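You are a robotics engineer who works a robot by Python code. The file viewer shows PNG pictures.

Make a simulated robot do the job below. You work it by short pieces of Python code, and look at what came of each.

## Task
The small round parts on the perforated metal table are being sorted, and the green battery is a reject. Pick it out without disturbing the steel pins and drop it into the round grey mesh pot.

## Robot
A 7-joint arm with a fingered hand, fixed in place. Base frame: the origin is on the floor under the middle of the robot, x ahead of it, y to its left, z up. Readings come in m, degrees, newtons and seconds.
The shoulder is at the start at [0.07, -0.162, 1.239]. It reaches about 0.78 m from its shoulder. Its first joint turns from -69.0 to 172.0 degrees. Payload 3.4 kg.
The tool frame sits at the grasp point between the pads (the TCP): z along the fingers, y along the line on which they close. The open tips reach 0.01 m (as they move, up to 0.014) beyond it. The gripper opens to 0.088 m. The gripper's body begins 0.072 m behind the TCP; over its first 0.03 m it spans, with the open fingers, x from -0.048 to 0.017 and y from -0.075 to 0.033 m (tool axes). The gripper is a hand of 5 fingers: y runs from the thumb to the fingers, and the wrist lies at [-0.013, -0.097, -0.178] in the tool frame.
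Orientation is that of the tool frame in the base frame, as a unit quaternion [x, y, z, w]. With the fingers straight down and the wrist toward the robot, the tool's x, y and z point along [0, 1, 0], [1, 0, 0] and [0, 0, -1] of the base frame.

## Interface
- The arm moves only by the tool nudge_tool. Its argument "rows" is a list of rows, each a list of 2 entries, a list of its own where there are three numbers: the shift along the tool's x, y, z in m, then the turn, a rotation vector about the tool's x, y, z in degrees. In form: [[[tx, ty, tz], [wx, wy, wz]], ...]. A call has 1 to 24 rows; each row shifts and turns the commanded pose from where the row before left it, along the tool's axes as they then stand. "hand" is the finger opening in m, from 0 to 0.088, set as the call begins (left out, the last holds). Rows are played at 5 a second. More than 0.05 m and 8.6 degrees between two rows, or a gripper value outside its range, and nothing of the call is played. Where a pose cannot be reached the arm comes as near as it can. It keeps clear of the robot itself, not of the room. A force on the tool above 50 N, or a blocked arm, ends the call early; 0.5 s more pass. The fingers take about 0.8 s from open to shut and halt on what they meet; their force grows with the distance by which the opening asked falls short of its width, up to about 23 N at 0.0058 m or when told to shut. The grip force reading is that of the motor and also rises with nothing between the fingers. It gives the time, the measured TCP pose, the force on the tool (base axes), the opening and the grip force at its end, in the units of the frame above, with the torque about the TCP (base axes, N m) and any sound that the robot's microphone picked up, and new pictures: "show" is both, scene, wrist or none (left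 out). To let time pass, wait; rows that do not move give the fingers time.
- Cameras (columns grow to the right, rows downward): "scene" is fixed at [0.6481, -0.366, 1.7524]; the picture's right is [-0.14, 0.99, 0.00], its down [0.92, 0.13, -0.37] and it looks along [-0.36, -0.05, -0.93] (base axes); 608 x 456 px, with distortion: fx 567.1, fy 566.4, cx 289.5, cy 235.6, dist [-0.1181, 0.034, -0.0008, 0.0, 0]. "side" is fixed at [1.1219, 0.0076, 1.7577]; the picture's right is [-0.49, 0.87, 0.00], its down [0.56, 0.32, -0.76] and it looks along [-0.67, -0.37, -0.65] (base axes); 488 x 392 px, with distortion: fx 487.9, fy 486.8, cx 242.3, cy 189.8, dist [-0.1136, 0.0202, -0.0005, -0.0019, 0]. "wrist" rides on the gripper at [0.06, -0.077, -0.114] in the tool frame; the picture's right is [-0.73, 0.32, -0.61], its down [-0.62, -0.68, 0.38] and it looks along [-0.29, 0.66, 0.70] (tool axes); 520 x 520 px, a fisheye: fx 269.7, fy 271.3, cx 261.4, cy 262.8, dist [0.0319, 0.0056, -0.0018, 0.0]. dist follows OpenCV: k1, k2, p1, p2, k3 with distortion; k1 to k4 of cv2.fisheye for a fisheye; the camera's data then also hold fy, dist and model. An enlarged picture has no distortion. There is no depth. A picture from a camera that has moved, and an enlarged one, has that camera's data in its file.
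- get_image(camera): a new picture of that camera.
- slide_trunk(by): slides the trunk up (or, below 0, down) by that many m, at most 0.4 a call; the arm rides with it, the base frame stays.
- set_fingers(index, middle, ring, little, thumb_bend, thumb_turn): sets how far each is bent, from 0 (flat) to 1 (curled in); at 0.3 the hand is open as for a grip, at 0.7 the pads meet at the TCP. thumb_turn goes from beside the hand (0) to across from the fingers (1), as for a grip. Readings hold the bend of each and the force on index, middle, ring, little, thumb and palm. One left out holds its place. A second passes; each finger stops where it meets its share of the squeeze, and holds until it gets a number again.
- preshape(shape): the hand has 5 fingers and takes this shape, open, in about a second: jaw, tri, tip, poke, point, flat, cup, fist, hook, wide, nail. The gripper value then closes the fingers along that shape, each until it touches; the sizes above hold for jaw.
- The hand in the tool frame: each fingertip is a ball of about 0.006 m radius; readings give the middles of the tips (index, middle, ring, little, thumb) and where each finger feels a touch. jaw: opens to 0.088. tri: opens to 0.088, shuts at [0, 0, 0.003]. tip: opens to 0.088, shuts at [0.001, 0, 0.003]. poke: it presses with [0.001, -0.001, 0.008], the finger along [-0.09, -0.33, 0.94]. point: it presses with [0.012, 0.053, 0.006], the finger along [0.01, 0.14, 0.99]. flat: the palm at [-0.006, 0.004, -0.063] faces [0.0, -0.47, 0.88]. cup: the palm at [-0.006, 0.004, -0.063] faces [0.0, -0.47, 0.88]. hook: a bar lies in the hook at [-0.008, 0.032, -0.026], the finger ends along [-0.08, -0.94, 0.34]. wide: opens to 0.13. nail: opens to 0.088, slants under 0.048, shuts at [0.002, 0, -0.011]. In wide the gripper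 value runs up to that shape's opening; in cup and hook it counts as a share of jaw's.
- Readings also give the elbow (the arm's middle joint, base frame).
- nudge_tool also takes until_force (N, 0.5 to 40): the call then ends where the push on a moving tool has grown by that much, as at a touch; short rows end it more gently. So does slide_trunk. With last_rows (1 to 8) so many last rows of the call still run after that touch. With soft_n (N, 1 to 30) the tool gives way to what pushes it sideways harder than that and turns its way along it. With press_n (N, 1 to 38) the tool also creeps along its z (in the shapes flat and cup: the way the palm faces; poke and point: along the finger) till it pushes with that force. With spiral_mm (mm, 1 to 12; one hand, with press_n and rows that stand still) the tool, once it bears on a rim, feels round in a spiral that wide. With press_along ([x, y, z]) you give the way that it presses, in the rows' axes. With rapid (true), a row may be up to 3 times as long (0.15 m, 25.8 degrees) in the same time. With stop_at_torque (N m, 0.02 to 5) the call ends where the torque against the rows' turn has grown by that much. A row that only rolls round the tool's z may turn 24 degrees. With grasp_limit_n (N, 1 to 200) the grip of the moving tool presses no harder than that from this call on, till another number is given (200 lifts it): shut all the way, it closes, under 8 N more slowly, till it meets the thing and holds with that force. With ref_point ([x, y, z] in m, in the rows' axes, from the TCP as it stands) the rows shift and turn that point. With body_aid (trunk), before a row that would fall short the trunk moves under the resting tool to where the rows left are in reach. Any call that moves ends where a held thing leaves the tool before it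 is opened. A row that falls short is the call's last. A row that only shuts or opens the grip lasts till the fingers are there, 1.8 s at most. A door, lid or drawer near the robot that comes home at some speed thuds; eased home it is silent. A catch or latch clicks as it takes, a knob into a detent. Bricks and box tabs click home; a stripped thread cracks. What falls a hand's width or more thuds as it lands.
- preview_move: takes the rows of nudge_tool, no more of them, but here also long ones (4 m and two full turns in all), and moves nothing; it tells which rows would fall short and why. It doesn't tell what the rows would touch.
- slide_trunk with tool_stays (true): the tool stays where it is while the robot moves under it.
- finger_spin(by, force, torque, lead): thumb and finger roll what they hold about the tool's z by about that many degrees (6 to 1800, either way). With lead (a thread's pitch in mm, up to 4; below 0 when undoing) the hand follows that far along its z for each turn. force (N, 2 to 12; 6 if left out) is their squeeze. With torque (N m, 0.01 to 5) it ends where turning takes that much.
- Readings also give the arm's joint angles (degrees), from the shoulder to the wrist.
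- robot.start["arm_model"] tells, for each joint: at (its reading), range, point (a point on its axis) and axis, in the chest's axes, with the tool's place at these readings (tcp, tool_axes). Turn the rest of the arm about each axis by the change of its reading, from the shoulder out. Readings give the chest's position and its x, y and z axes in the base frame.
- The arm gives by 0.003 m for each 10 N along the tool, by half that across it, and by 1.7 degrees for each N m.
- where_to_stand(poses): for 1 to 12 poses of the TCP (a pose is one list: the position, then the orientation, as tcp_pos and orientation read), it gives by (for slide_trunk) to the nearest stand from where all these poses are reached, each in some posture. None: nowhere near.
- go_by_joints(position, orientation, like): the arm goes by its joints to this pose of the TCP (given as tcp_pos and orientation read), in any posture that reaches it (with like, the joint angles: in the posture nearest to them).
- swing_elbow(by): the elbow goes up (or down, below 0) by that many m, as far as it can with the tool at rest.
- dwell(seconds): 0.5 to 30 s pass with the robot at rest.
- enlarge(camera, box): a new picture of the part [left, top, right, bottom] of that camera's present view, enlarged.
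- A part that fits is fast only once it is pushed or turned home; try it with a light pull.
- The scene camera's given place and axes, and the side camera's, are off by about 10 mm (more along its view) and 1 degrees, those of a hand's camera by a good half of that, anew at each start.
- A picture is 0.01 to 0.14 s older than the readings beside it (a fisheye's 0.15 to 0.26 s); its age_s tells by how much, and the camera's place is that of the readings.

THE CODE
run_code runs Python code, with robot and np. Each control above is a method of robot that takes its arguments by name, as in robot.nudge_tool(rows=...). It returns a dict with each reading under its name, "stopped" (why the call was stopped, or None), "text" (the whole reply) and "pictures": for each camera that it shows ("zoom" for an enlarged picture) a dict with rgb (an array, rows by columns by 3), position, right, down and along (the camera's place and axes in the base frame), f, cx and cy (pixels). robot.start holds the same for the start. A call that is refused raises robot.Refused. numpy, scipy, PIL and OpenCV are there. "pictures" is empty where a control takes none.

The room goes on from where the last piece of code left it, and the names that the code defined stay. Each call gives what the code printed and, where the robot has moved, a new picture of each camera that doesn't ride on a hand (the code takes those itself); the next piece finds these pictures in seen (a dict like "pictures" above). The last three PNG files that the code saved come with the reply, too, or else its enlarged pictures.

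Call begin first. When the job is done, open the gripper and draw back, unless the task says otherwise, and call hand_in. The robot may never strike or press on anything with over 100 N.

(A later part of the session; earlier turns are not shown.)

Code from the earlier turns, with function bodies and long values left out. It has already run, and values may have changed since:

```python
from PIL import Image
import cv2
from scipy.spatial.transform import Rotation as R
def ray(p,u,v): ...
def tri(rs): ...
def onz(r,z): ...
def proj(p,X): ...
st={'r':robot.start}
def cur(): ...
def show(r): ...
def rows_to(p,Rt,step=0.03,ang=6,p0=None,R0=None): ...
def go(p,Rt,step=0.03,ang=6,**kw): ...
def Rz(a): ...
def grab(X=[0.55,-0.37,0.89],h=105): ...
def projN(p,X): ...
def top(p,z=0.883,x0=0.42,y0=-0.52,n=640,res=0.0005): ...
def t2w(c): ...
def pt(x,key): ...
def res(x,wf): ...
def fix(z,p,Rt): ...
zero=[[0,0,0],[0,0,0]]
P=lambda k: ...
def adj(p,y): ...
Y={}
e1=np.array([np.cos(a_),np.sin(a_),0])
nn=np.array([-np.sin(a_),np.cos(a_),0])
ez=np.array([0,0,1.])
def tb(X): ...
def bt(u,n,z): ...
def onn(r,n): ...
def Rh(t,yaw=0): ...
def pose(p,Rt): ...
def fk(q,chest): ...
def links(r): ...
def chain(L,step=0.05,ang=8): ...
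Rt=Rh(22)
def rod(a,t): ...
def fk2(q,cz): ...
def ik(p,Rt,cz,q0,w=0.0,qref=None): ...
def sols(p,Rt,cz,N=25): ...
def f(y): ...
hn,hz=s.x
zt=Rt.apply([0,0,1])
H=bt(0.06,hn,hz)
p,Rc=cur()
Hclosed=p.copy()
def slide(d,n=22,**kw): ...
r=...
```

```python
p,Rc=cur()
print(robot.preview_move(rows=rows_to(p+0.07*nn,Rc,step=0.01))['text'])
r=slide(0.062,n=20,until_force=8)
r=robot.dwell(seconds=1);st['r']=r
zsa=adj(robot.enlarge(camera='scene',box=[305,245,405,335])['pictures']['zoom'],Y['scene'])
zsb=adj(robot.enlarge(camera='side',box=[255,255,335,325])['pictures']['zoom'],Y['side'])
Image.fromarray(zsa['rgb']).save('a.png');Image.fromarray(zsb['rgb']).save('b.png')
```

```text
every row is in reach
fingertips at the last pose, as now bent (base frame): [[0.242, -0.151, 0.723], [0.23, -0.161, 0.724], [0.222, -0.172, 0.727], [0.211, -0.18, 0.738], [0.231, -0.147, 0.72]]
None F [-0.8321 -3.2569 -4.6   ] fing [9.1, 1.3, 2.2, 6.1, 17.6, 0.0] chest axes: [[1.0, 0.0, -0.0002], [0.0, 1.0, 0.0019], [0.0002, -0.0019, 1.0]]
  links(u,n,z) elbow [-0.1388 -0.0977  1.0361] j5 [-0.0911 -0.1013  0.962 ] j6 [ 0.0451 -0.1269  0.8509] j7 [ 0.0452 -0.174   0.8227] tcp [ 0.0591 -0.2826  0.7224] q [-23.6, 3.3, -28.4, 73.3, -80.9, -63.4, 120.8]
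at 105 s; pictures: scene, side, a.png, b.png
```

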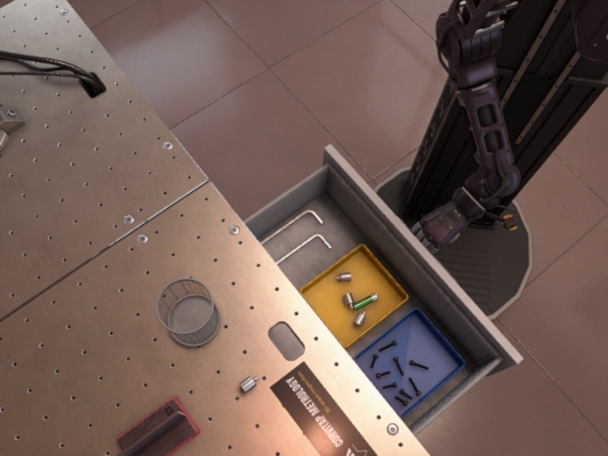

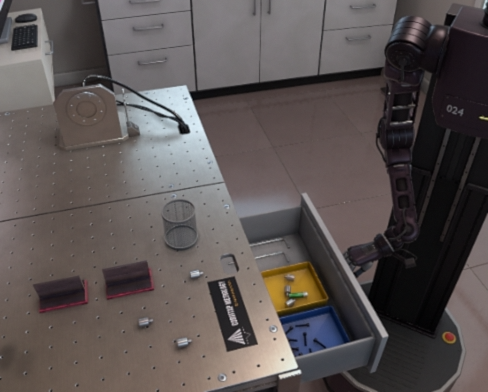

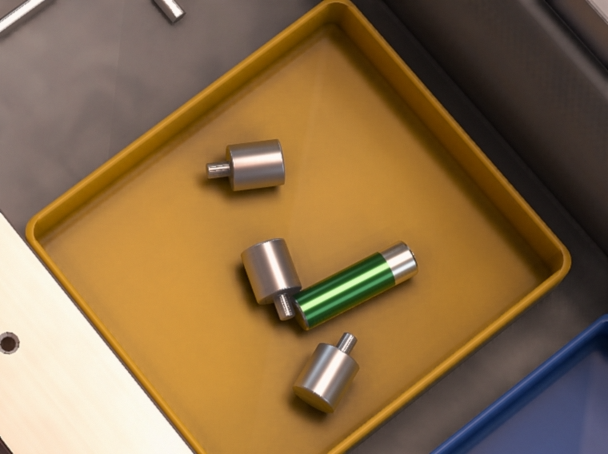

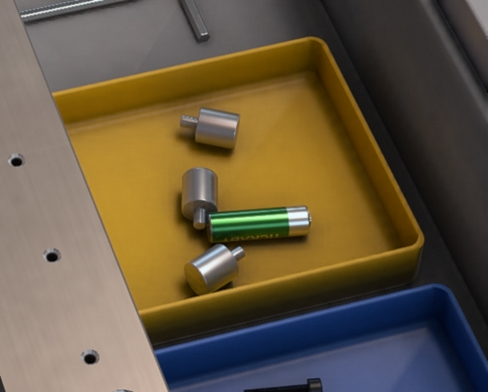

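```python
for n_,a,b in (('bat-',(301,313),(209,227)),('bat+',(409,257),(308,220)),('pinA',(256,165),(217,128)),('pinB',(272,271),(199,193)),('pinBstem',(286,314),(201,222)),('pinC',(326,377),(211,269)),('pinCstem',(349,338),(241,251)),('rim1',(337,2),(318,40)),('rim2',(567,262),(421,242))):
    X,e=tri([ray(zsa,*a),ray(zsb,*b)]);print(n_,X,tb(X),np.array(e))
Sc=adj(seen['scene'],Y['scene']);Sd=adj(seen['side'],Y['side'])
for n_,a,b in (('front lo',(328,146),(304,193)),('front hi',(520,362),(386,339))):
    X,e=tri([ray(Sc,*a),ray(Sd,*b)]);print(n_,X,tb(X),np.array(e))
Hopen=cur()[0].copy();Ropen=cur()[1];qopen=st['r']['joint angles'];print(tb(Hopen),tb(Hclosed))
```

```text
bat- [ 0.3514 -0.2844  0.6923] [ 0.0496 -0.4494  0.6923] [0.0014 0.0014]
bat+ [ 0.3231 -0.2441  0.6908] [ 0.0579 -0.4008  0.6908] [0.0008 0.0008]
pinA [ 0.2948 -0.3069  0.6949] [-0.0064 -0.4255  0.6949] [0.0011 0.0011]
pinB [ 0.3369 -0.297   0.6951] [ 0.0305 -0.4481  0.6951] [0.0012 0.0012]
pinBstem [ 0.3523 -0.2895  0.6937] [ 0.0467 -0.4535  0.6937] [0.0004 0.0004]
pinC [ 0.3753 -0.2727  0.6939] [ 0.0749 -0.4578  0.6939] [0.0009 0.0009]
pinCstem [ 0.3587 -0.2648  0.6937] [ 0.0686 -0.4405  0.6937] [0.0005 0.0005]
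rim1 [ 0.2281 -0.2816  0.7097] [-0.036  -0.3606  0.7097] [0.0005 0.0005]
rim2 [ 0.3232 -0.1865  0.7101] [ 0.0985 -0.3599  0.7101] [0.0006 0.0006]
front lo [ 0.0797 -0.3714  0.8224] [-0.2047 -0.32    0.8224] [0.0013 0.0013]
front hi [ 0.4451 -0.007   0.8122] [ 0.3114 -0.3181  0.8122] [0.0001 0.0001]
[ 0.0591 -0.2825  0.7224] [ 0.0596 -0.5245  0.722 ]
at 105 s; pictures: none, as the robot has not moved
```

```python
Bd=bt(0.0538,-0.423,0.693)
for yaw in (35,-145):
  for cz in (1.2,1.28,1.33):
    o=sols(Bd,Rz(yaw),cz,20);print(yaw,cz,len(o))
    for m,q in o[:3]:
        P_,_,_=fk2(q,cz);print('    ',round(m),q.round(0),'elbow',tb(P_[3]).round(2),'j6',tb(P_[5]).round(2))
p,Rc=cur()
L=[(p-0.035*zt,Rt),(bt(0.05,-0.275,0.86),Rt),(bt(0.05,-0.42,0.90),Rt)]
print(robot.preview_move(rows=chain(L,step=0.025))['text'])
```

```text
35 1.2 13
     45 [ -8.  59. -36.  99.  53. -22. -11.] elbow [-0.24 -0.35  1.02] j6 [-0.04 -0.42  0.87]
     45 [ 37.  68. -98.  99. -19. -11.  82.] elbow [-0.2  -0.42  1.08] j6 [-0.04 -0.42  0.87]
     45 [ 21.  67. -77.  99.  13. -11.  44.] elbow [-0.22 -0.4   1.07] j6 [-0.04 -0.42  0.87]
35 1.28 16
     67 [  2.  50. -51.  77.  78. -11. -39.] elbow [-0.2  -0.34  1.07] j6 [-0.04 -0.42  0.87]
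     67 [ 17.  55. -77.  77. -39.  -1.  91.] elbow [-0.18 -0.38  1.09] j6 [-0.04 -0.42  0.87]
     67 [ 16.  54. -75.  77.  -8.  -1.  59.] elbow [-0.18 -0.38  1.09] j6 [-0.04 -0.42  0.87]
35 1.33 14
     57 [ 22.  45. -88.  59.  45.  10.  12.] elbow [-0.14 -0.37  1.11] j6 [-0.04 -0.42  0.87]
     57 [  3.  39. -45.  59. -68.  15.  98.] elbow [-0.17 -0.32  1.08] j6 [-0.04 -0.42  0.87]
     57 [ -1.  34. -30.  59.  96. -22. -77.] elbow [-0.17 -0.29  1.07] j6 [-0.04 -0.42  0.87]
-145 1.2 10
     10 [  69.   34. -131.   81.  -90.   71.   17.] elbow [ 0.   -0.45  1.09] j6 [ 0.15 -0.43  0.87]
     3 [  63.   37. -120.   81.   83.  -78. -164.] elbow [-0.02 -0.44  1.07] j6 [ 0.15 -0.43  0.87]
     2 [  75.   28. -145.   81.  -80.   62.   16.] elbow [ 0.03 -0.44  1.1 ] j6 [ 0.15 -0.43  0.87]
-145 1.28 12
     12 [  53.   25. -123.   56.  -91.   69.    6.] elbow [ 0.02 -0.4   1.09] j6 [ 0.15 -0.43  0.87]
     9 [  50.   27. -116.   56.  -97.   72.    6.] elbow [ 0.01 -0.4   1.09] j6 [ 0.15 -0.43  0.87]
     6 [  59.   20. -141.   56.  -76.   60.    5.] elbow [ 0.04 -0.4   1.11] j6 [ 0.15 -0.43  0.87]
-145 1.33 14
     18 [ 41.  -5. 116.  21.  48.  60. -34.] elbow [ 0.07 -0.3   1.09] j6 [ 0.15 -0.43  0.87]
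     17 [  38.   -6.  103.   21. -119.  -62.  144.] elbow [ 0.07 -0.29  1.08] j6 [ 0.15 -0.43  0.87]
     15 [  41.   12. -122.   21.  -84.   66.  -12.] elbow [ 0.05 -0.33  1.09] j6 [ 0.15 -0.43  0.87]
every row is in reach
fingertips at the last pose, as now bent (base frame): [[0.333, -0.264, 0.901], [0.324, -0.272, 0.901], [0.315, -0.283, 0.904], [0.305, -0.291, 0.916], [0.324, -0.259, 0.898]]
at 107 s; pictures: scene, side
```

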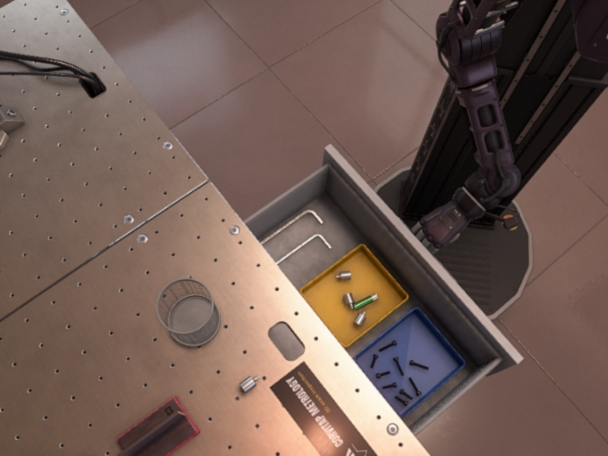

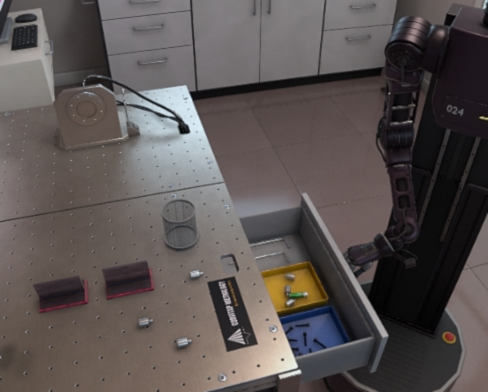

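```python
r=robot.nudge_tool(rows=[zero]*5,hand=0.022);st['r']=r;print(r['finger forces'],r['ft_force'],r['opening'])
p,Rc=cur()
r=go(p-0.035*zt,Rt,step=0.005,until_force=5);print(r['stopped']);links(r)
assert r['stopped'] is None
r=go(bt(0.05,-0.262,0.87),Rt,step=0.012,until_force=6);print(r['stopped']);links(r)
assert r['stopped'] is None
L=[(bt(0.05,-0.42,0.90),Rt),(bt(0.05,-0.44,0.90),Rz(35))]
rows=chain(L,step=0.025,ang=6);print(len(rows),robot.preview_move(rows=rows)['text'])
```

```text
[0.0, 3.5, 0.1, 0.1, 0.1, 0.0] [-1.7, 1.8, -1.0] 0.0206
None
  links(u,n,z) elbow [-0.1585 -0.0859  1.0465] j5 [-0.1014 -0.0882  0.9792] j6 [ 0.0486 -0.1099  0.8868] j7 [ 0.0482 -0.1569  0.8585] tcp [ 0.0576 -0.267   0.7576] q [-27.9, 5.0, -31.4, 84.7, -77.8, -68.5, 114.5]
None
  links(u,n,z) elbow [-0.2105 -0.0778  1.0714] j5 [-0.1328 -0.0816  1.0298] j6 [ 0.0407 -0.1044  0.9993] j7 [ 0.0404 -0.1514  0.9709] tcp [ 0.0509 -0.2616  0.8691] q [-36.7, 11.1, -35.5, 116.2, -72.9, -78.8, 95.0]
21 every row is in reach
fingertips at the last pose, as now bent (base frame): [[0.357, -0.264, 0.897], [0.366, -0.275, 0.898], [0.374, -0.286, 0.901], [0.383, -0.296, 0.911], [0.332, -0.288, 0.898]]
at 117 s; pictures: scene, side
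```

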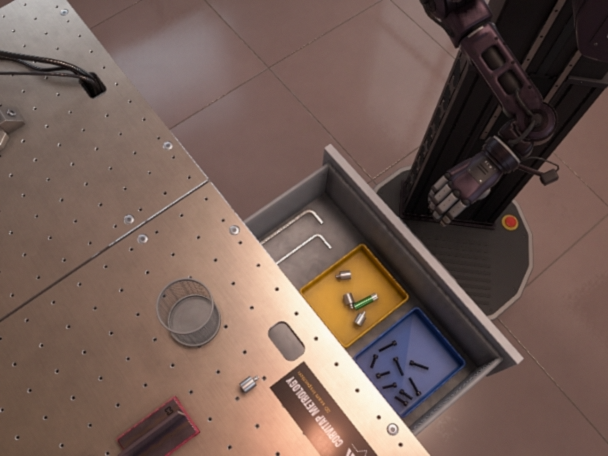

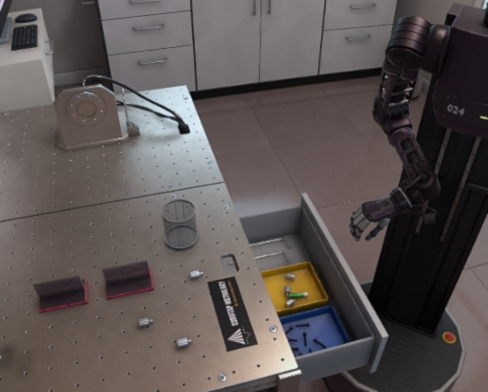

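```python
r=robot.nudge_tool(rows=rows);st['r']=r;print(r['stopped']);links(r)
r=robot.preshape(shape='tri');st['r']=r
r=robot.nudge_tool(rows=[zero]*5,hand=0.024);st['r']=r;print(r['fingertips'],r['bend'])
p,Rc=cur();pm,Rm=p,Rc
out=[]
for cam,S_ in (('scene',Sc),('side',Sd)):
    c=proj(S_,p+Rc.apply([0.01,-0.03,-0.07]));h=75 if cam=='scene' else 60
    out.append(adj(robot.enlarge(camera=cam,box=[int(c[0]-h*1.25),int(c[1]-h),int(c[0]+h*1.25),int(c[1]+h)])['pictures']['zoom'],Y[cam]))
hs,hd=out
for nm,z in (('a.png',hs),('b.png',hd)):
    im=cv2.resize(z['rgb'],None,fx=2,fy=2,interpolation=cv2.INTER_CUBIC)
    for t in list(r['fingertips'])+[[0.06,-0.066,-0.113],[-0.013,-0.097,-0.178]]:
        cv2.circle(im,tuple(int(2*x) for x in proj(z,p+Rc.apply(t))),4,(255,0,0),1)
    Image.fromarray(im).save(nm)
W=fix(robot.get_image(camera='wrist')['pictures']['wrist'],p,Rc);c=proj(W,Bd)
zt1=fix(robot.enlarge(camera='wrist',box=[int(c[0]-60),int(c[1]-60),int(c[0]+60),int(c[1]+60)])['pictures']['zoom'],p,Rc)
Image.fromarray(zt1['rgb']).save('c.png')
```

```text
None
  links(u,n,z) elbow [-0.2509 -0.3939  1.2371] j5 [-0.1925 -0.4227  1.1775] j6 [-0.0449 -0.4364  1.0798] j7 [-0.0125 -0.4421  1.0359] tcp [ 0.0529 -0.4408  0.9008] q [6.0, 75.9, -51.1, 111.5, 47.0, -20.0, 11.2]
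[[0.0084, 0.0174, 0.0036], [-0.0064, 0.0179, 0.0025], [-0.0208, -0.0064, -0.0476], [-0.0306, -0.0074, -0.0522], [0.0007, -0.0195, 0.0023]] [0.59, 0.59, 0.95, 0.96, 0.61, 1.0]
at 126 s; pictures: scene, side, a.png, b.png, c.png
```

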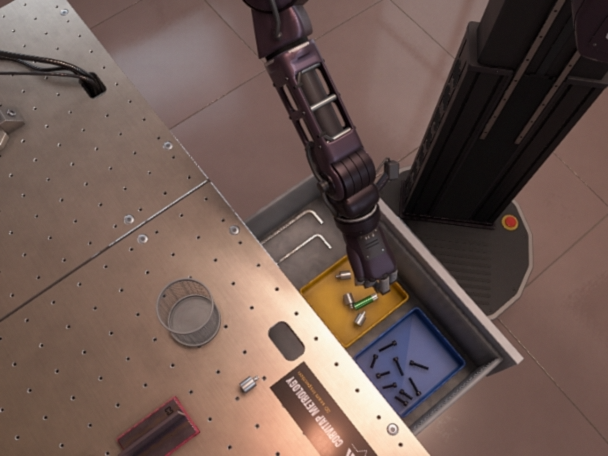

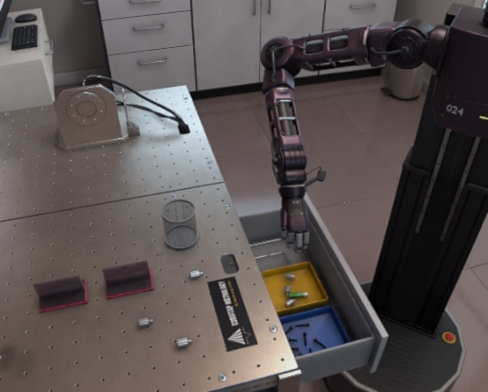

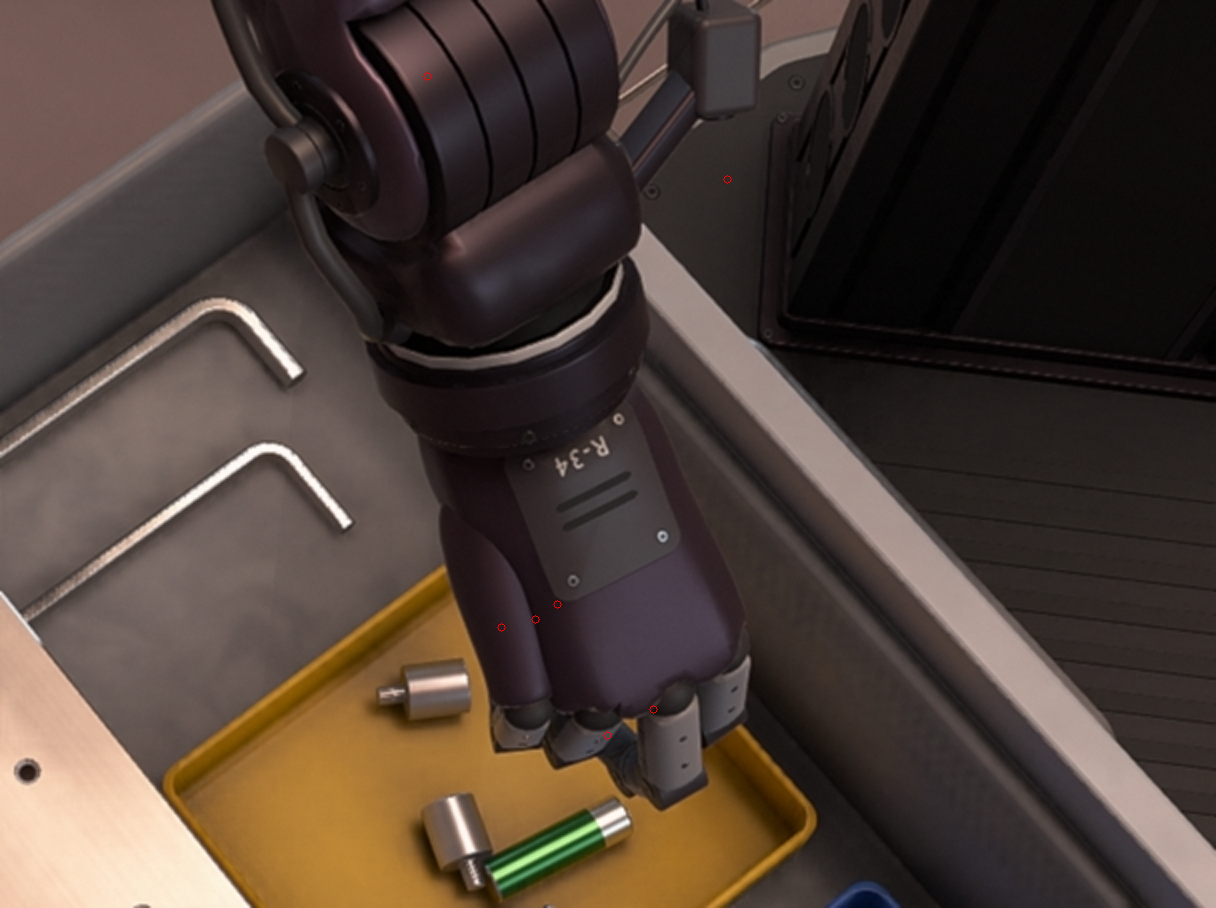

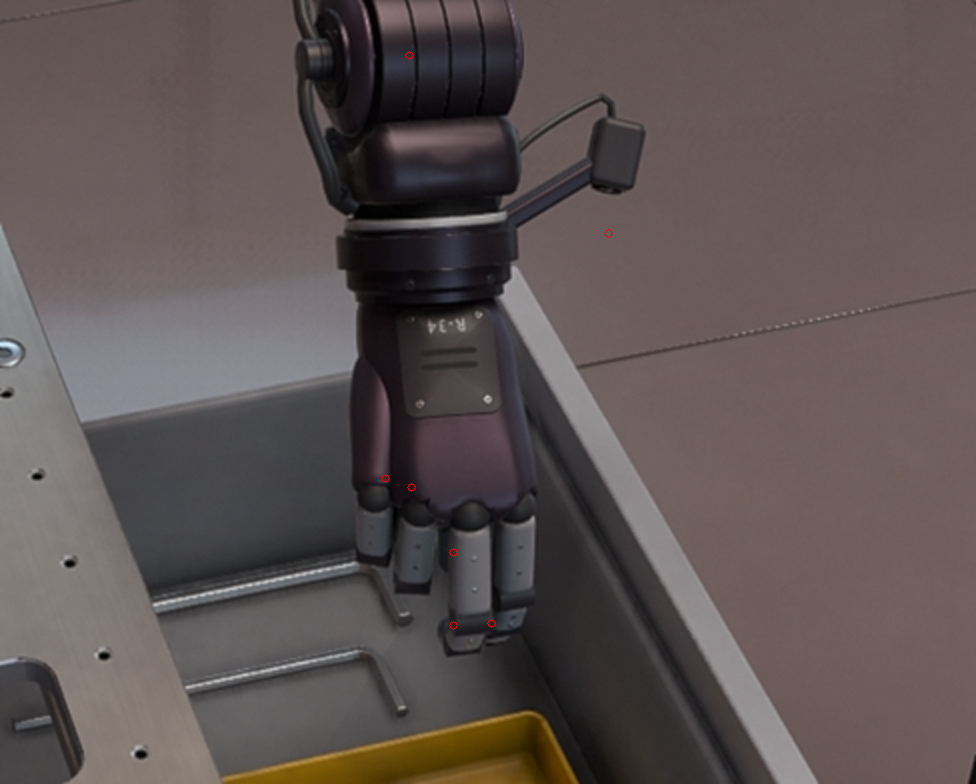

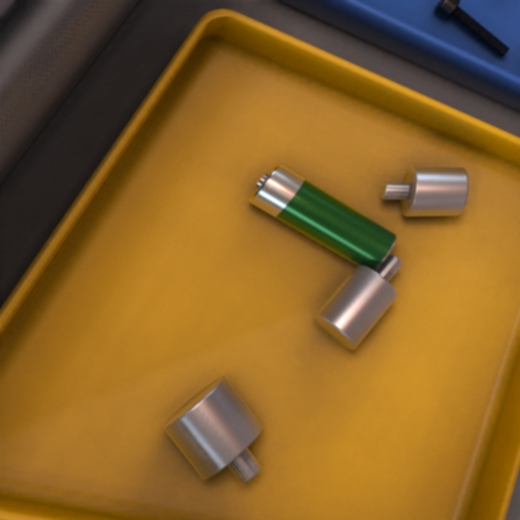

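```python
for n_,a,b in (('cam',(715,58),(617,155)),('lens',(715,117),(610,190)),('cable',(690,-5),(605,96)),('midPIP',(680,795),(472,622)),('ringPIP',(580,758),(413,588)),('litPIP',(520,745),(373,558))):
    X,e=tri([ray(hs,a[0]/2,a[1]/2),ray(hd,b[0]/2,b[1]/2)]);print(n_,Rm.inv().apply(X-pm),np.array(e))
print('cam size',(85/2)/hs['f']*0.83,(50/2)/hd['f']*1.13)
for q in ((640,300),(1100,840)): print('front inner',tb(onz(ray(hs,q[0]/2,q[1]/2),0.82)))
for q in ((650,232),(1200,840)): print('front outer',tb(onz(ray(hs,q[0]/2,q[1]/2),0.82)))
for q in ((700,640),(780,775)): print('front inner d',tb(onz(ray(hd,q[0]/2,q[1]/2),0.82)))
for q in ((520,268),(805,780)): print('front outer d',tb(onz(ray(hd,q[0]/2,q[1]/2),0.82)))
for n_,a,b,c in (('bat-',(301,313),(209,227),(386,251)),('bat+',(409,257),(308,220),(265,184)),('pinA',(256,165),(217,128),(213,428)),('pinB',(272,271),(199,193),(356,308)),('pinC',(326,377),(211,269),(437,192)),('pinCstem',(349,338),(241,251),(386,192)),('rim2',(567,262),(421,242),(218,13))):
    X,e=tri([ray(zsa,*a),ray(zsb,*b),ray(zt1,*c)]);print(n_,tb(X),np.array(e),tb(onz(ray(zt1,*c),0.691 if 'bat' in n_ else X[2])))
def topt(p,z,u0=-0.04,n0=-0.50,n=640,res=0.00025):
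    U,N=np.meshgrid(u0+res*np.arange(n),n0+res*np.arange(n)[::-1])
    X=U[...,None]*e1+N[...,None]*nn+z*ez
    uv=projN(p,X).astype(np.float32);return cv2.remap(p['rgb'],uv[...,0],uv[...,1],cv2.INTER_LINEAR)
Image.fromarray(np.hstack([topt(zt1,0.691),topt(zsa,0.691)])).save('a.png')
```

```text
cam [ 0.0668 -0.0887 -0.1317] [0.0001 0.0001]
lens [ 0.0622 -0.0782 -0.1236] [0.0003 0.0003]
cable [ 0.0618 -0.0977 -0.1528] [0.0003 0.0003]
midPIP [-0.0073  0.0466 -0.03  ] [0.0002 0.0002]
ringPIP [-0.0246  0.0263 -0.0286] [0.0002 0.0002]
litPIP [-0.0385  0.0181 -0.0373] [0.0002 0.0002]
cam size 0.020840718421363584 0.01802577845839714
front inner [-0.0442 -0.3284  0.82  ]
front inner [ 0.1631 -0.3352  0.82  ]
front outer [-0.0596 -0.3111  0.82  ]
front outer [ 0.1804 -0.3127  0.82  ]
front inner d [ 0.0335 -0.3267  0.82  ]
front inner d [ 0.1074 -0.3255  0.82  ]
front outer d [-0.204  -0.3127  0.82  ]
front outer d [ 0.1124 -0.3172  0.82  ]
bat- [ 0.0514 -0.4507  0.6963] [0.002  0.0014 0.0007] [ 0.0528 -0.4527  0.691 ]
bat+ [ 0.0593 -0.4025  0.6946] [0.0016 0.001  0.0012] [ 0.0601 -0.4041  0.691 ]
pinA [-0.0084 -0.4247  0.6918] [0.0019 0.001  0.0012] [-0.0097 -0.4249  0.6918]
pinB [ 0.0315 -0.4489  0.6973] [0.0016 0.0012 0.0004] [ 0.0317 -0.4493  0.6973]
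pinC [ 0.0765 -0.4592  0.698 ] [0.0017 0.0012 0.0008] [ 0.0768 -0.4601  0.698 ]
pinCstem [ 0.07   -0.4417  0.6972] [0.0012 0.0008 0.0007] [ 0.0704 -0.4424  0.6972]
rim2 [ 0.0999 -0.3614  0.7135] [0.0014 0.0009 0.0007] [ 0.1004 -0.3619  0.7135]
at 126 s; pictures: a.png
```

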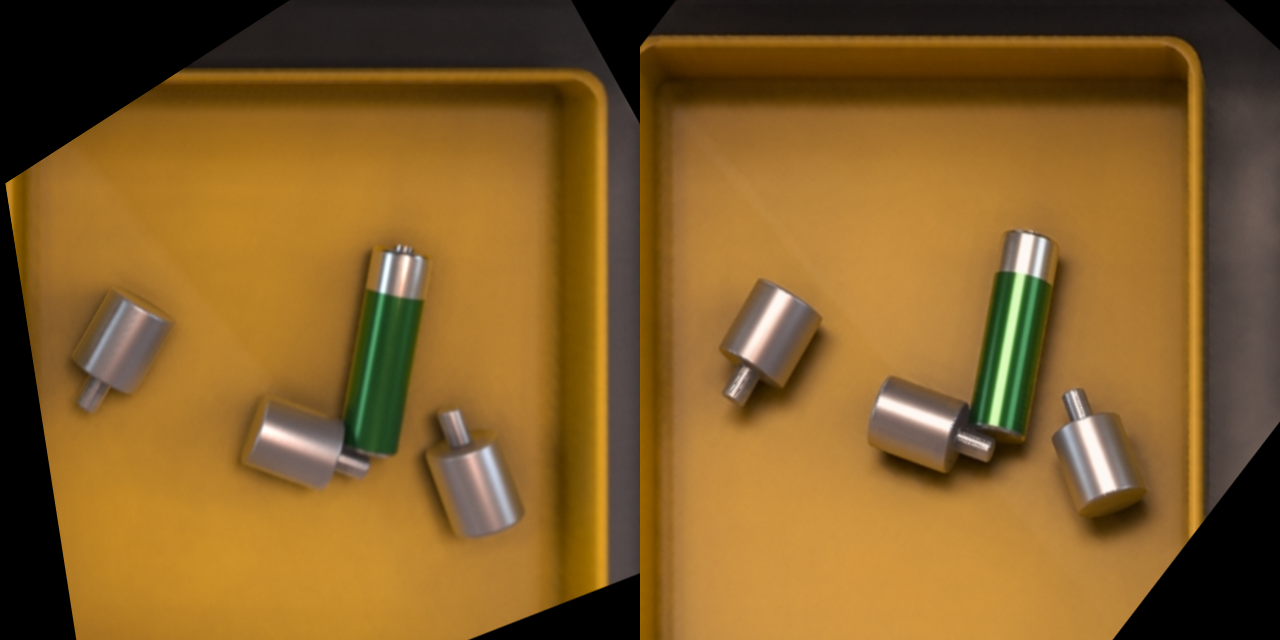

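```python
Rp=Rz(35.6)*R.from_euler('y',5,degrees=True)
G=bt(0.0565,-0.420,0.0)
r=go(G+0.90*ez,Rp,step=0.01,hand=0.022);links(r)
r=robot.slide_trunk(by=-0.12,until_force=5);st['r']=r;print(r['stopped']);links(r)
r=go(G+0.745*ez,Rp,step=0.006,until_force=3);print(r['stopped']);links(r)
def look(Bc,zf=None,box=None,side=True):
    r=robot.dwell(seconds=0.5);st['r']=r
    p,Rc=cur()
    z=fix(robot.enlarge(camera='wrist',box=box or [165,245,325,405])['pictures']['zoom'],p,Rc)
    im=cv2.resize(z['rgb'],None,fx=1.5,fy=1.5,interpolation=cv2.INTER_CUBIC)
    tips=p+Rc.apply(np.array(r['fingertips']))
    if zf:
      for t in tips[[0,1,4]]:
        for tt,col in ((t,(255,0,0)),(np.array([t[0],t[1],zf]),(0,255,255))):
            q=proj(z,tt)*1.5;d=np.linalg.norm(tt-z['position']);cv2.circle(im,tuple(int(x) for x in q),int(1.5*z['f']*0.006/d),col,1)
    Image.fromarray(im).save('a.png')
    if side:
        c=proj(Sd,p-0.0*ez);zz=adj(robot.enlarge(camera='side',box=[int(c[0]-50),int(c[1]-65),int(c[0]+62),int(c[1]+25)])['pictures']['zoom'],Y['side'])
        Image.fromarray(zz['rgb']).resize((976,784),Image.BICUBIC).save('b.png')
    return z
zt2=look(Bd,0.694)
Image.fromarray(np.hstack([topt(zt1,0.695),topt(zt2,0.695)])).save('c.png')
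print(tb(cur()[0]),[tb(t) for t in (cur()[0]+cur()[1].apply(np.array(st['r']['fingertips'])))[[0,1,4]]])
```

```text
links(u,n,z) elbow [-0.2468 -0.3966  1.2354] j5 [-0.1878 -0.4235  1.1755] j6 [-0.0399 -0.4328  1.0778] j7 [-0.0069 -0.4342  1.0339] tcp [ 0.0584 -0.4211  0.899 ] q [9.4, 75.5, -55.1, 111.8, 56.6, -19.7, 5.1]
None
  links(u,n,z) elbow [-0.2461 -0.3968  1.1161] j5 [-0.1872 -0.4235  1.056 ] j6 [-0.0397 -0.4321  0.9575] j7 [-0.0068 -0.4336  0.9135] tcp [ 0.0582 -0.4205  0.7796] q [10.5, 75.8, -56.4, 111.9, 56.1, -19.4, 5.8]
None
  links(u,n,z) elbow [-0.2387 -0.392   1.093 ] j5 [-0.1843 -0.419   1.029 ] j6 [-0.0425 -0.4306  0.9228] j7 [-0.0096 -0.4322  0.8788] tcp [ 0.0553 -0.4188  0.7452] q [9.8, 71.4, -58.5, 105.6, 56.1, -16.4, 2.7]
[ 0.0553 -0.4188  0.745 ] [array([ 0.0735, -0.4135,  0.7426]), array([ 0.0715, -0.4278,  0.7418]), array([ 0.0379, -0.4153,  0.7414])]
at 138 s; pictures: scene, side, a.png, b.png, c.png
```

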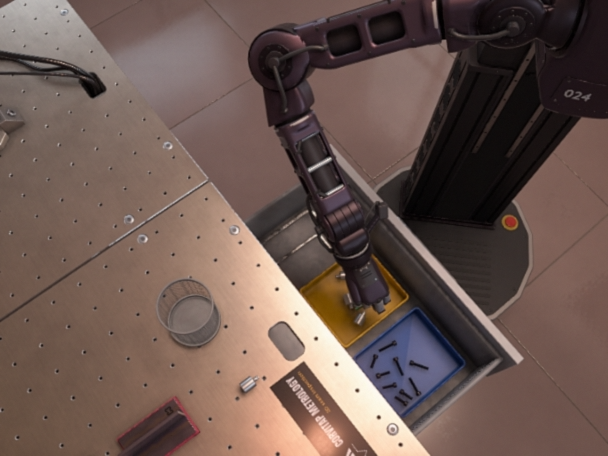

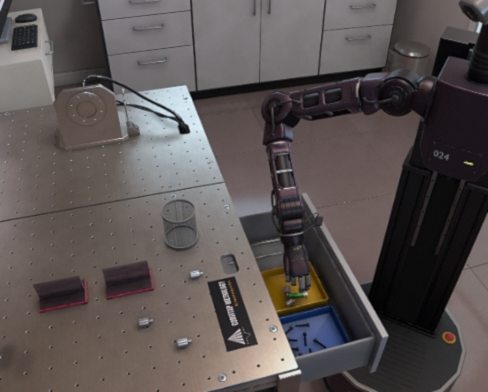

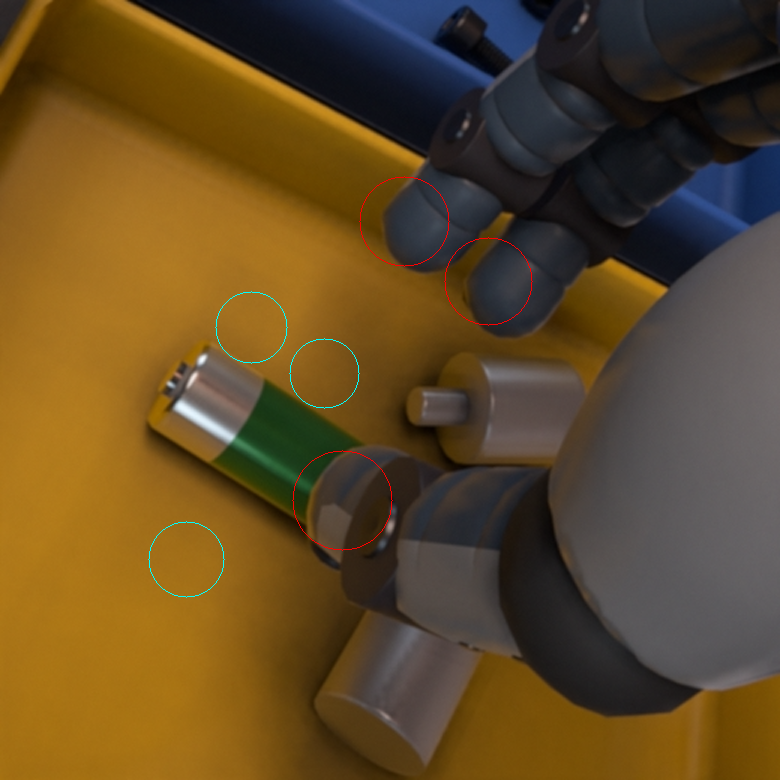

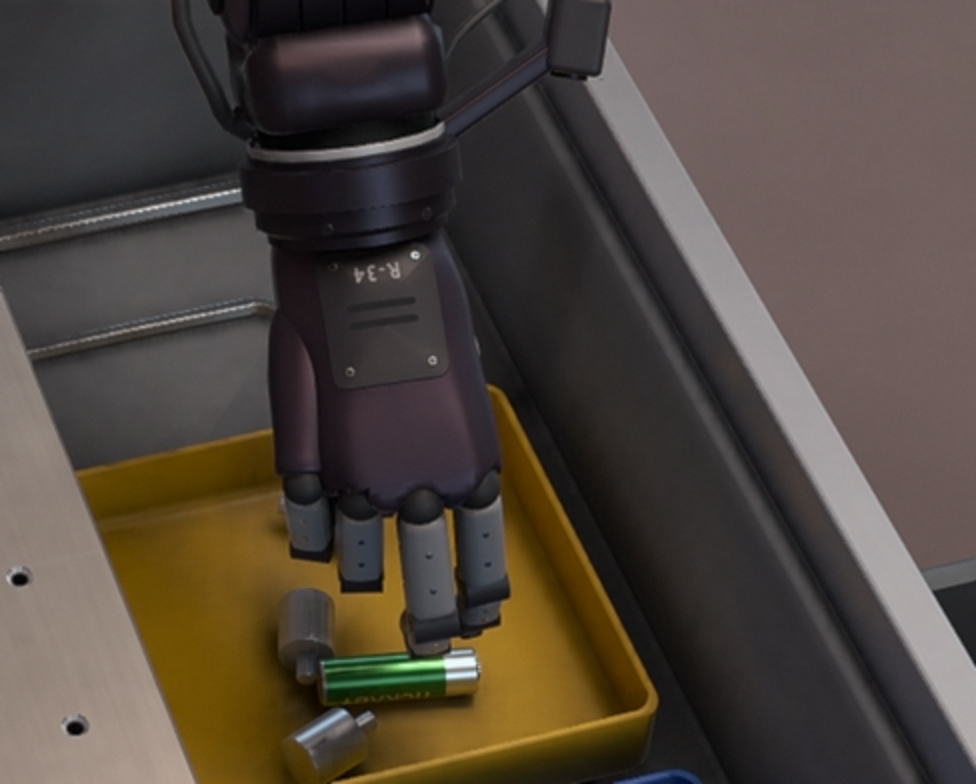

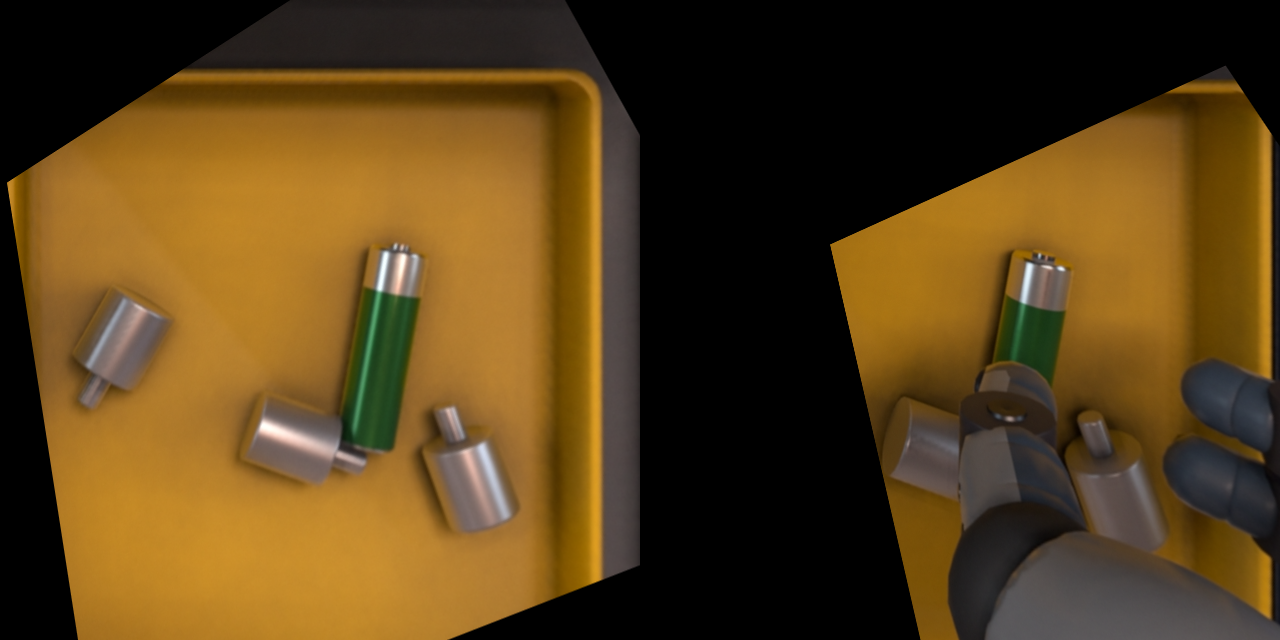

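```python
def rel(dv,n=1,pad=0,**kw):
    p,Rc=cur()
    r=robot.nudge_tool(rows=[[(Rc.inv().apply(np.array(dv,float))/n).tolist(),[0,0,0]]]*n+[zero]*pad,**kw);st['r']=r;return r
G=bt(0.0573,-0.421,0)
p,Rc=cur()
r=rel(G+0.717*ez-p,n=8,pad=1,until_force=2.5);print(r['stopped'],tb(cur()[0]),r['finger forces'])
r=robot.dwell(seconds=0.5);st['r']=r
e=G+0.717*ez-cur()[0];print('err',tb(e))
if np.linalg.norm(e[:2])>0.0008:
    r=rel([e[0]*0.8,e[1]*0.8,0],n=2,pad=2)
zt3=look(Bd,0.694)
print(tb(cur()[0]),np.degrees((Rp.inv()*cur()[1]).as_rotvec()))
Image.fromarray(np.hstack([topt(zt2,0.695),topt(zt3,0.695)])).save('c.png')
```

```text
None [ 0.0581 -0.4215  0.7169] [0.0, 0.1, 0.0, 0.0, 0.0, 0.0]
err [-0.0009  0.0006  0.    ]
[ 0.0581 -0.4216  0.717 ] [ 0.1035 -0.0266  0.0688]
at 142 s; pictures: scene, side, a.png, b.png, c.png
```

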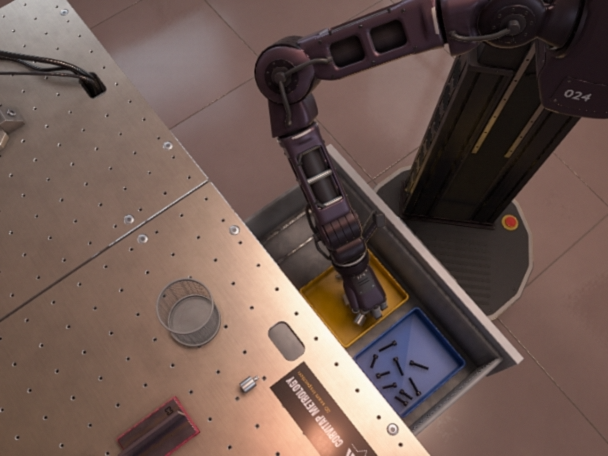

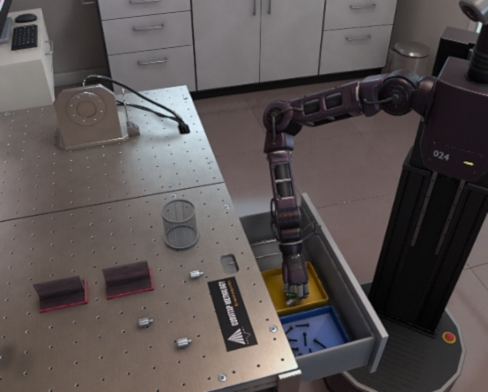

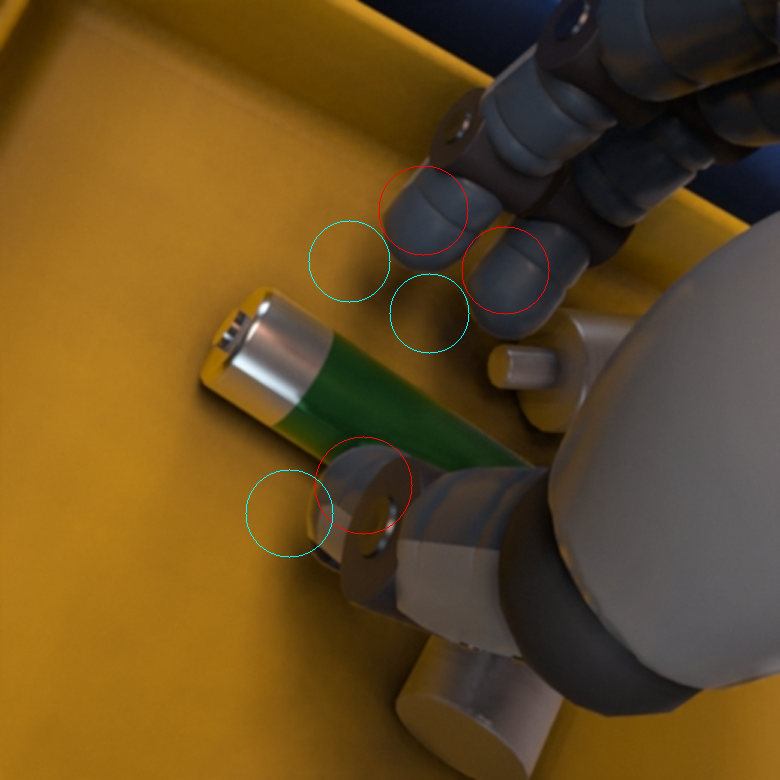

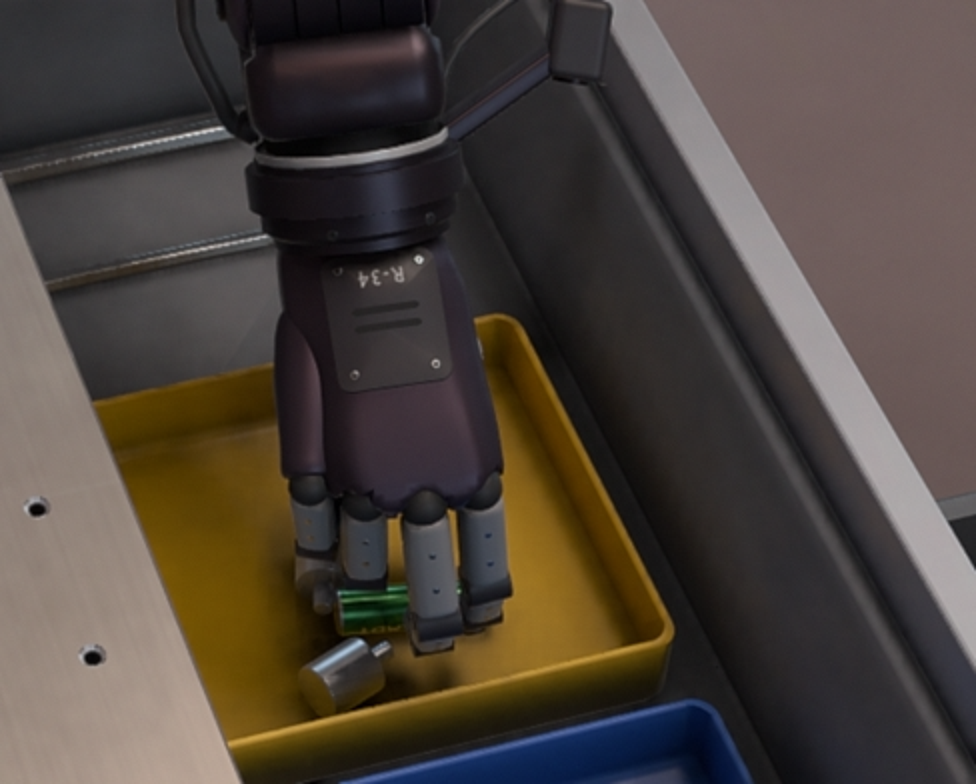

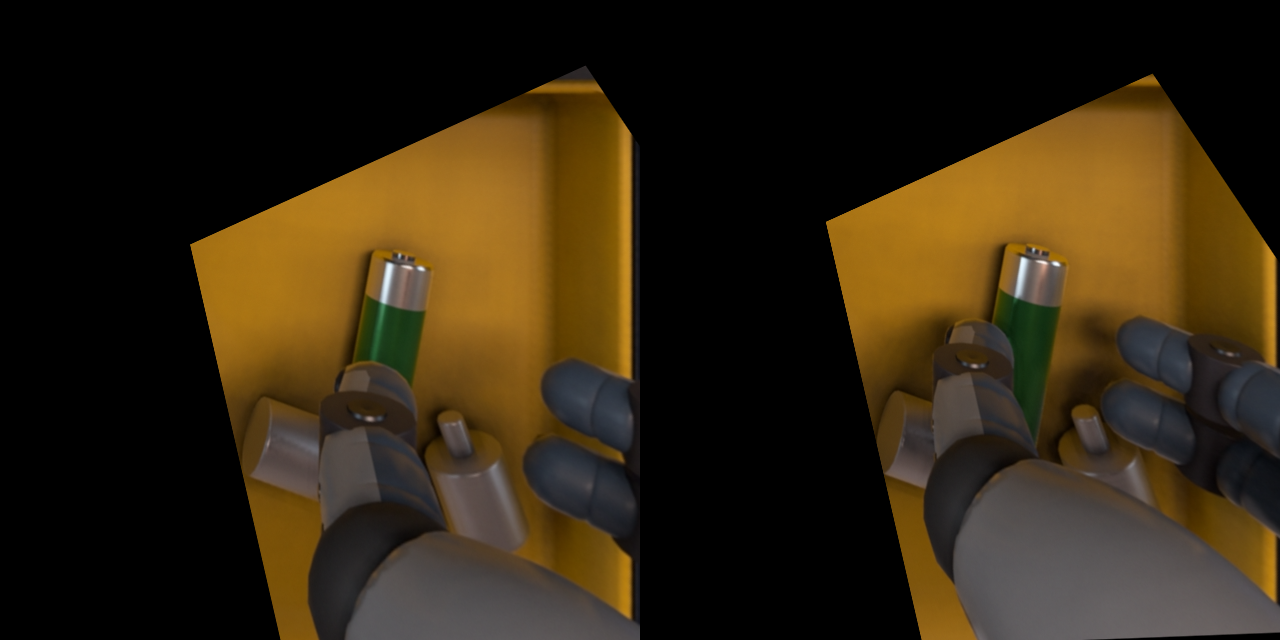

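```python
r=rel([0,0,-0.028],n=16,until_force=2.0);print(r['text']);links(r)
zt4=look(Bd,None)
```

```text
clock: 144.6
tcp_pos: [0.3374, -0.259, 0.6993]
orientation: [0.457, 0.888, 0.019, -0.038]
ft_force: [0.4, 0.6, 1.6]
wrist_torque: [0.03, -0.05, -0.01]
opening: 0.0214
grasp_force: 0.1
shape: tri
bend: [0.59, 0.6, 0.95, 0.96, 0.61, 1.0]
finger forces: [0.0, 1.4, 0.1, 0.1, 0.1, 0.0]
fingertips: [[0.0078, 0.0171, 0.0031], [-0.0066, 0.0174, 0.0026], [-0.0208, -0.0064, -0.0476], [-0.0306, -0.0074, -0.0522], [0.0003, -0.0177, 0.0037]]
touch: [-, [-0.0106, 0.0148, 0.0101], -, -, -]
joint angles: [13.9, 65.2, -65.8, 94.9, 63.6, -11.2, -7.2]
elbow: [0.1197, -0.4327, 1.0648]
joints allow a turn about the tool's z of: [0.0, 0.0]
trunk travel left (down, up): [-0.696, 0.244]
chest position: [-0.0001, -0.0022, 1.2094]
chest axes: [[1.0, 0.0, 0.0001], [0.0, 1.0, 0.002], [-0.0001, -0.002, 1.0]]
stopped in row 12: the force on the tool changed by as much as was asked; the commanded pose now lies on the row's line, as far along as the tool got
  links(u,n,z) elbow [-0.2187 -0.3898  1.0644] j5 [-0.1715 -0.4178  0.9952] j6 [-0.0405 -0.4333  0.8764] j7 [-0.0075 -0.4349  0.8325] tcp [ 0.0576 -0.4214  0.6993] q [13.9, 65.2, -65.8, 94.9, 63.6, -11.2, -7.2]
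at 145 s; pictures: scene, side, a.png, b.png
```

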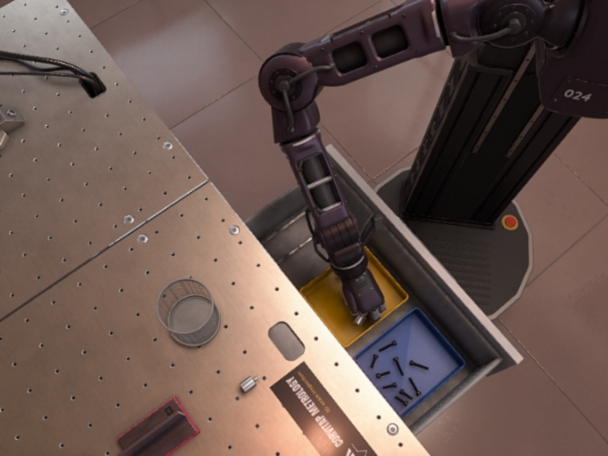

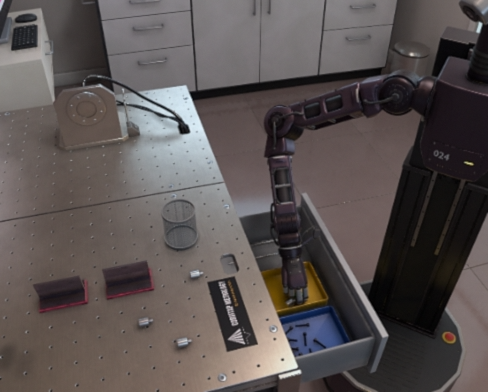

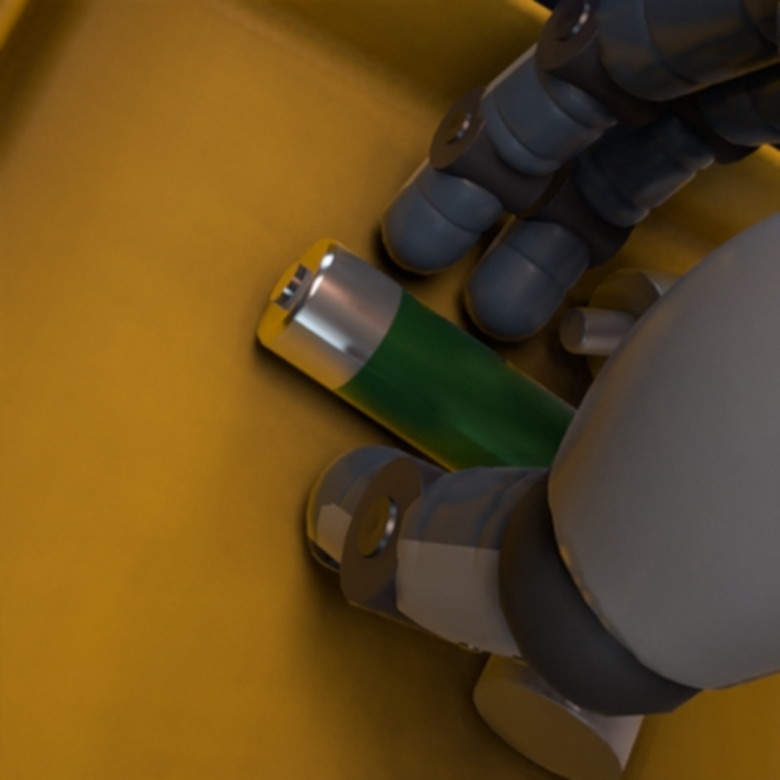

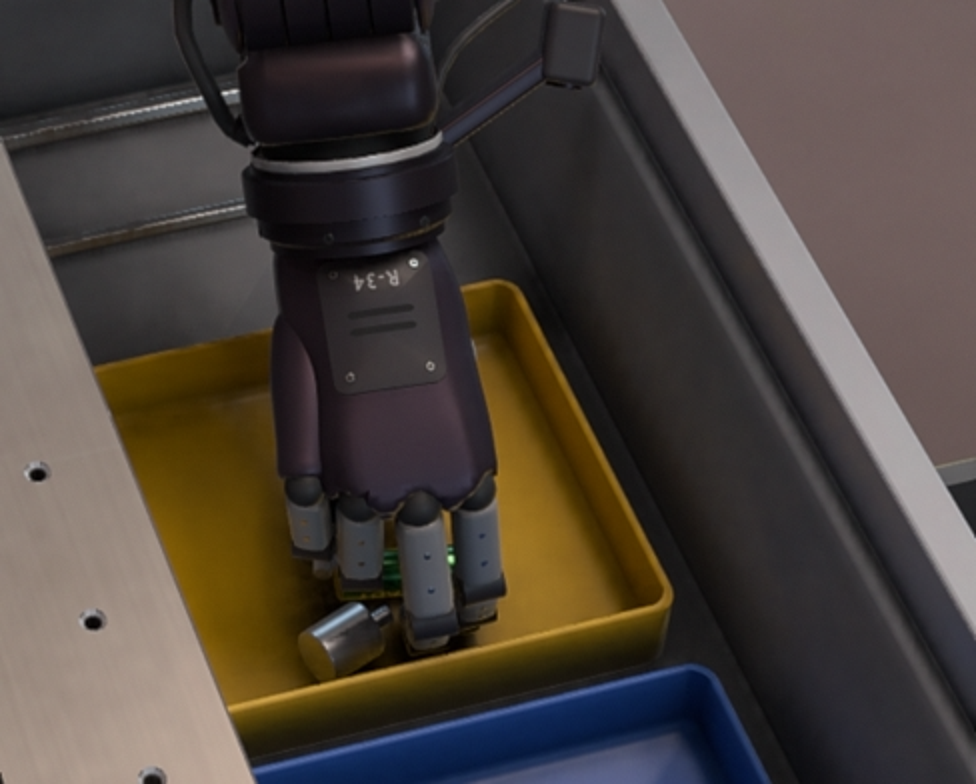

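```python
r=robot.nudge_tool(rows=[zero]*9,hand=0.0,grasp_limit_n=7,press_n=2.5);st['r']=r;print(r['text'])
zt5=look(Bd,None)
```

```text
clock: 147.6
tcp_pos: [0.3375, -0.2589, 0.6988]
orientation: [0.457, 0.888, 0.019, -0.039]
ft_force: [-0.5, 0.2, 1.0]
mean force: [0.0, -0.68, 1.9]
wrist_torque: [-0.04, 0.01, -0.02]
opening: 0.01
grasp_force: 7.3
shape: tri
bend: [0.65, 0.65, 1.0, 1.0, 0.66, 1.0]
finger forces: [3.6, 3.4, 0.1, 0.0, 7.1, 0.0]
fingertips: [[0.0071, 0.0115, 0.0038], [-0.007, 0.0122, 0.0028], [-0.0212, -0.0051, -0.0551], [-0.0301, -0.0055, -0.059], [0.0003, -0.0112, 0.0027]]
touch: [[0.0067, 0.0083, 0.0029], [-0.0075, 0.0084, 0.0034], -, -, [0.0004, -0.0072, 0.0038]]
joint angles: [14.0, 65.1, -65.9, 94.8, 63.7, -11.3, -7.2]
elbow: [0.1197, -0.4327, 1.0648]
joints allow a turn about the tool's z of: [0.0, 0.0]
trunk travel left (down, up): [-0.696, 0.244]
chest position: [-0.0002, -0.0023, 1.2094]
chest axes: [[1.0, 0.0, 0.0001], [0.0, 1.0, 0.0022], [-0.0001, -0.0022, 1.0]]
at 148 s; pictures: scene, side, a.png, b.png
```

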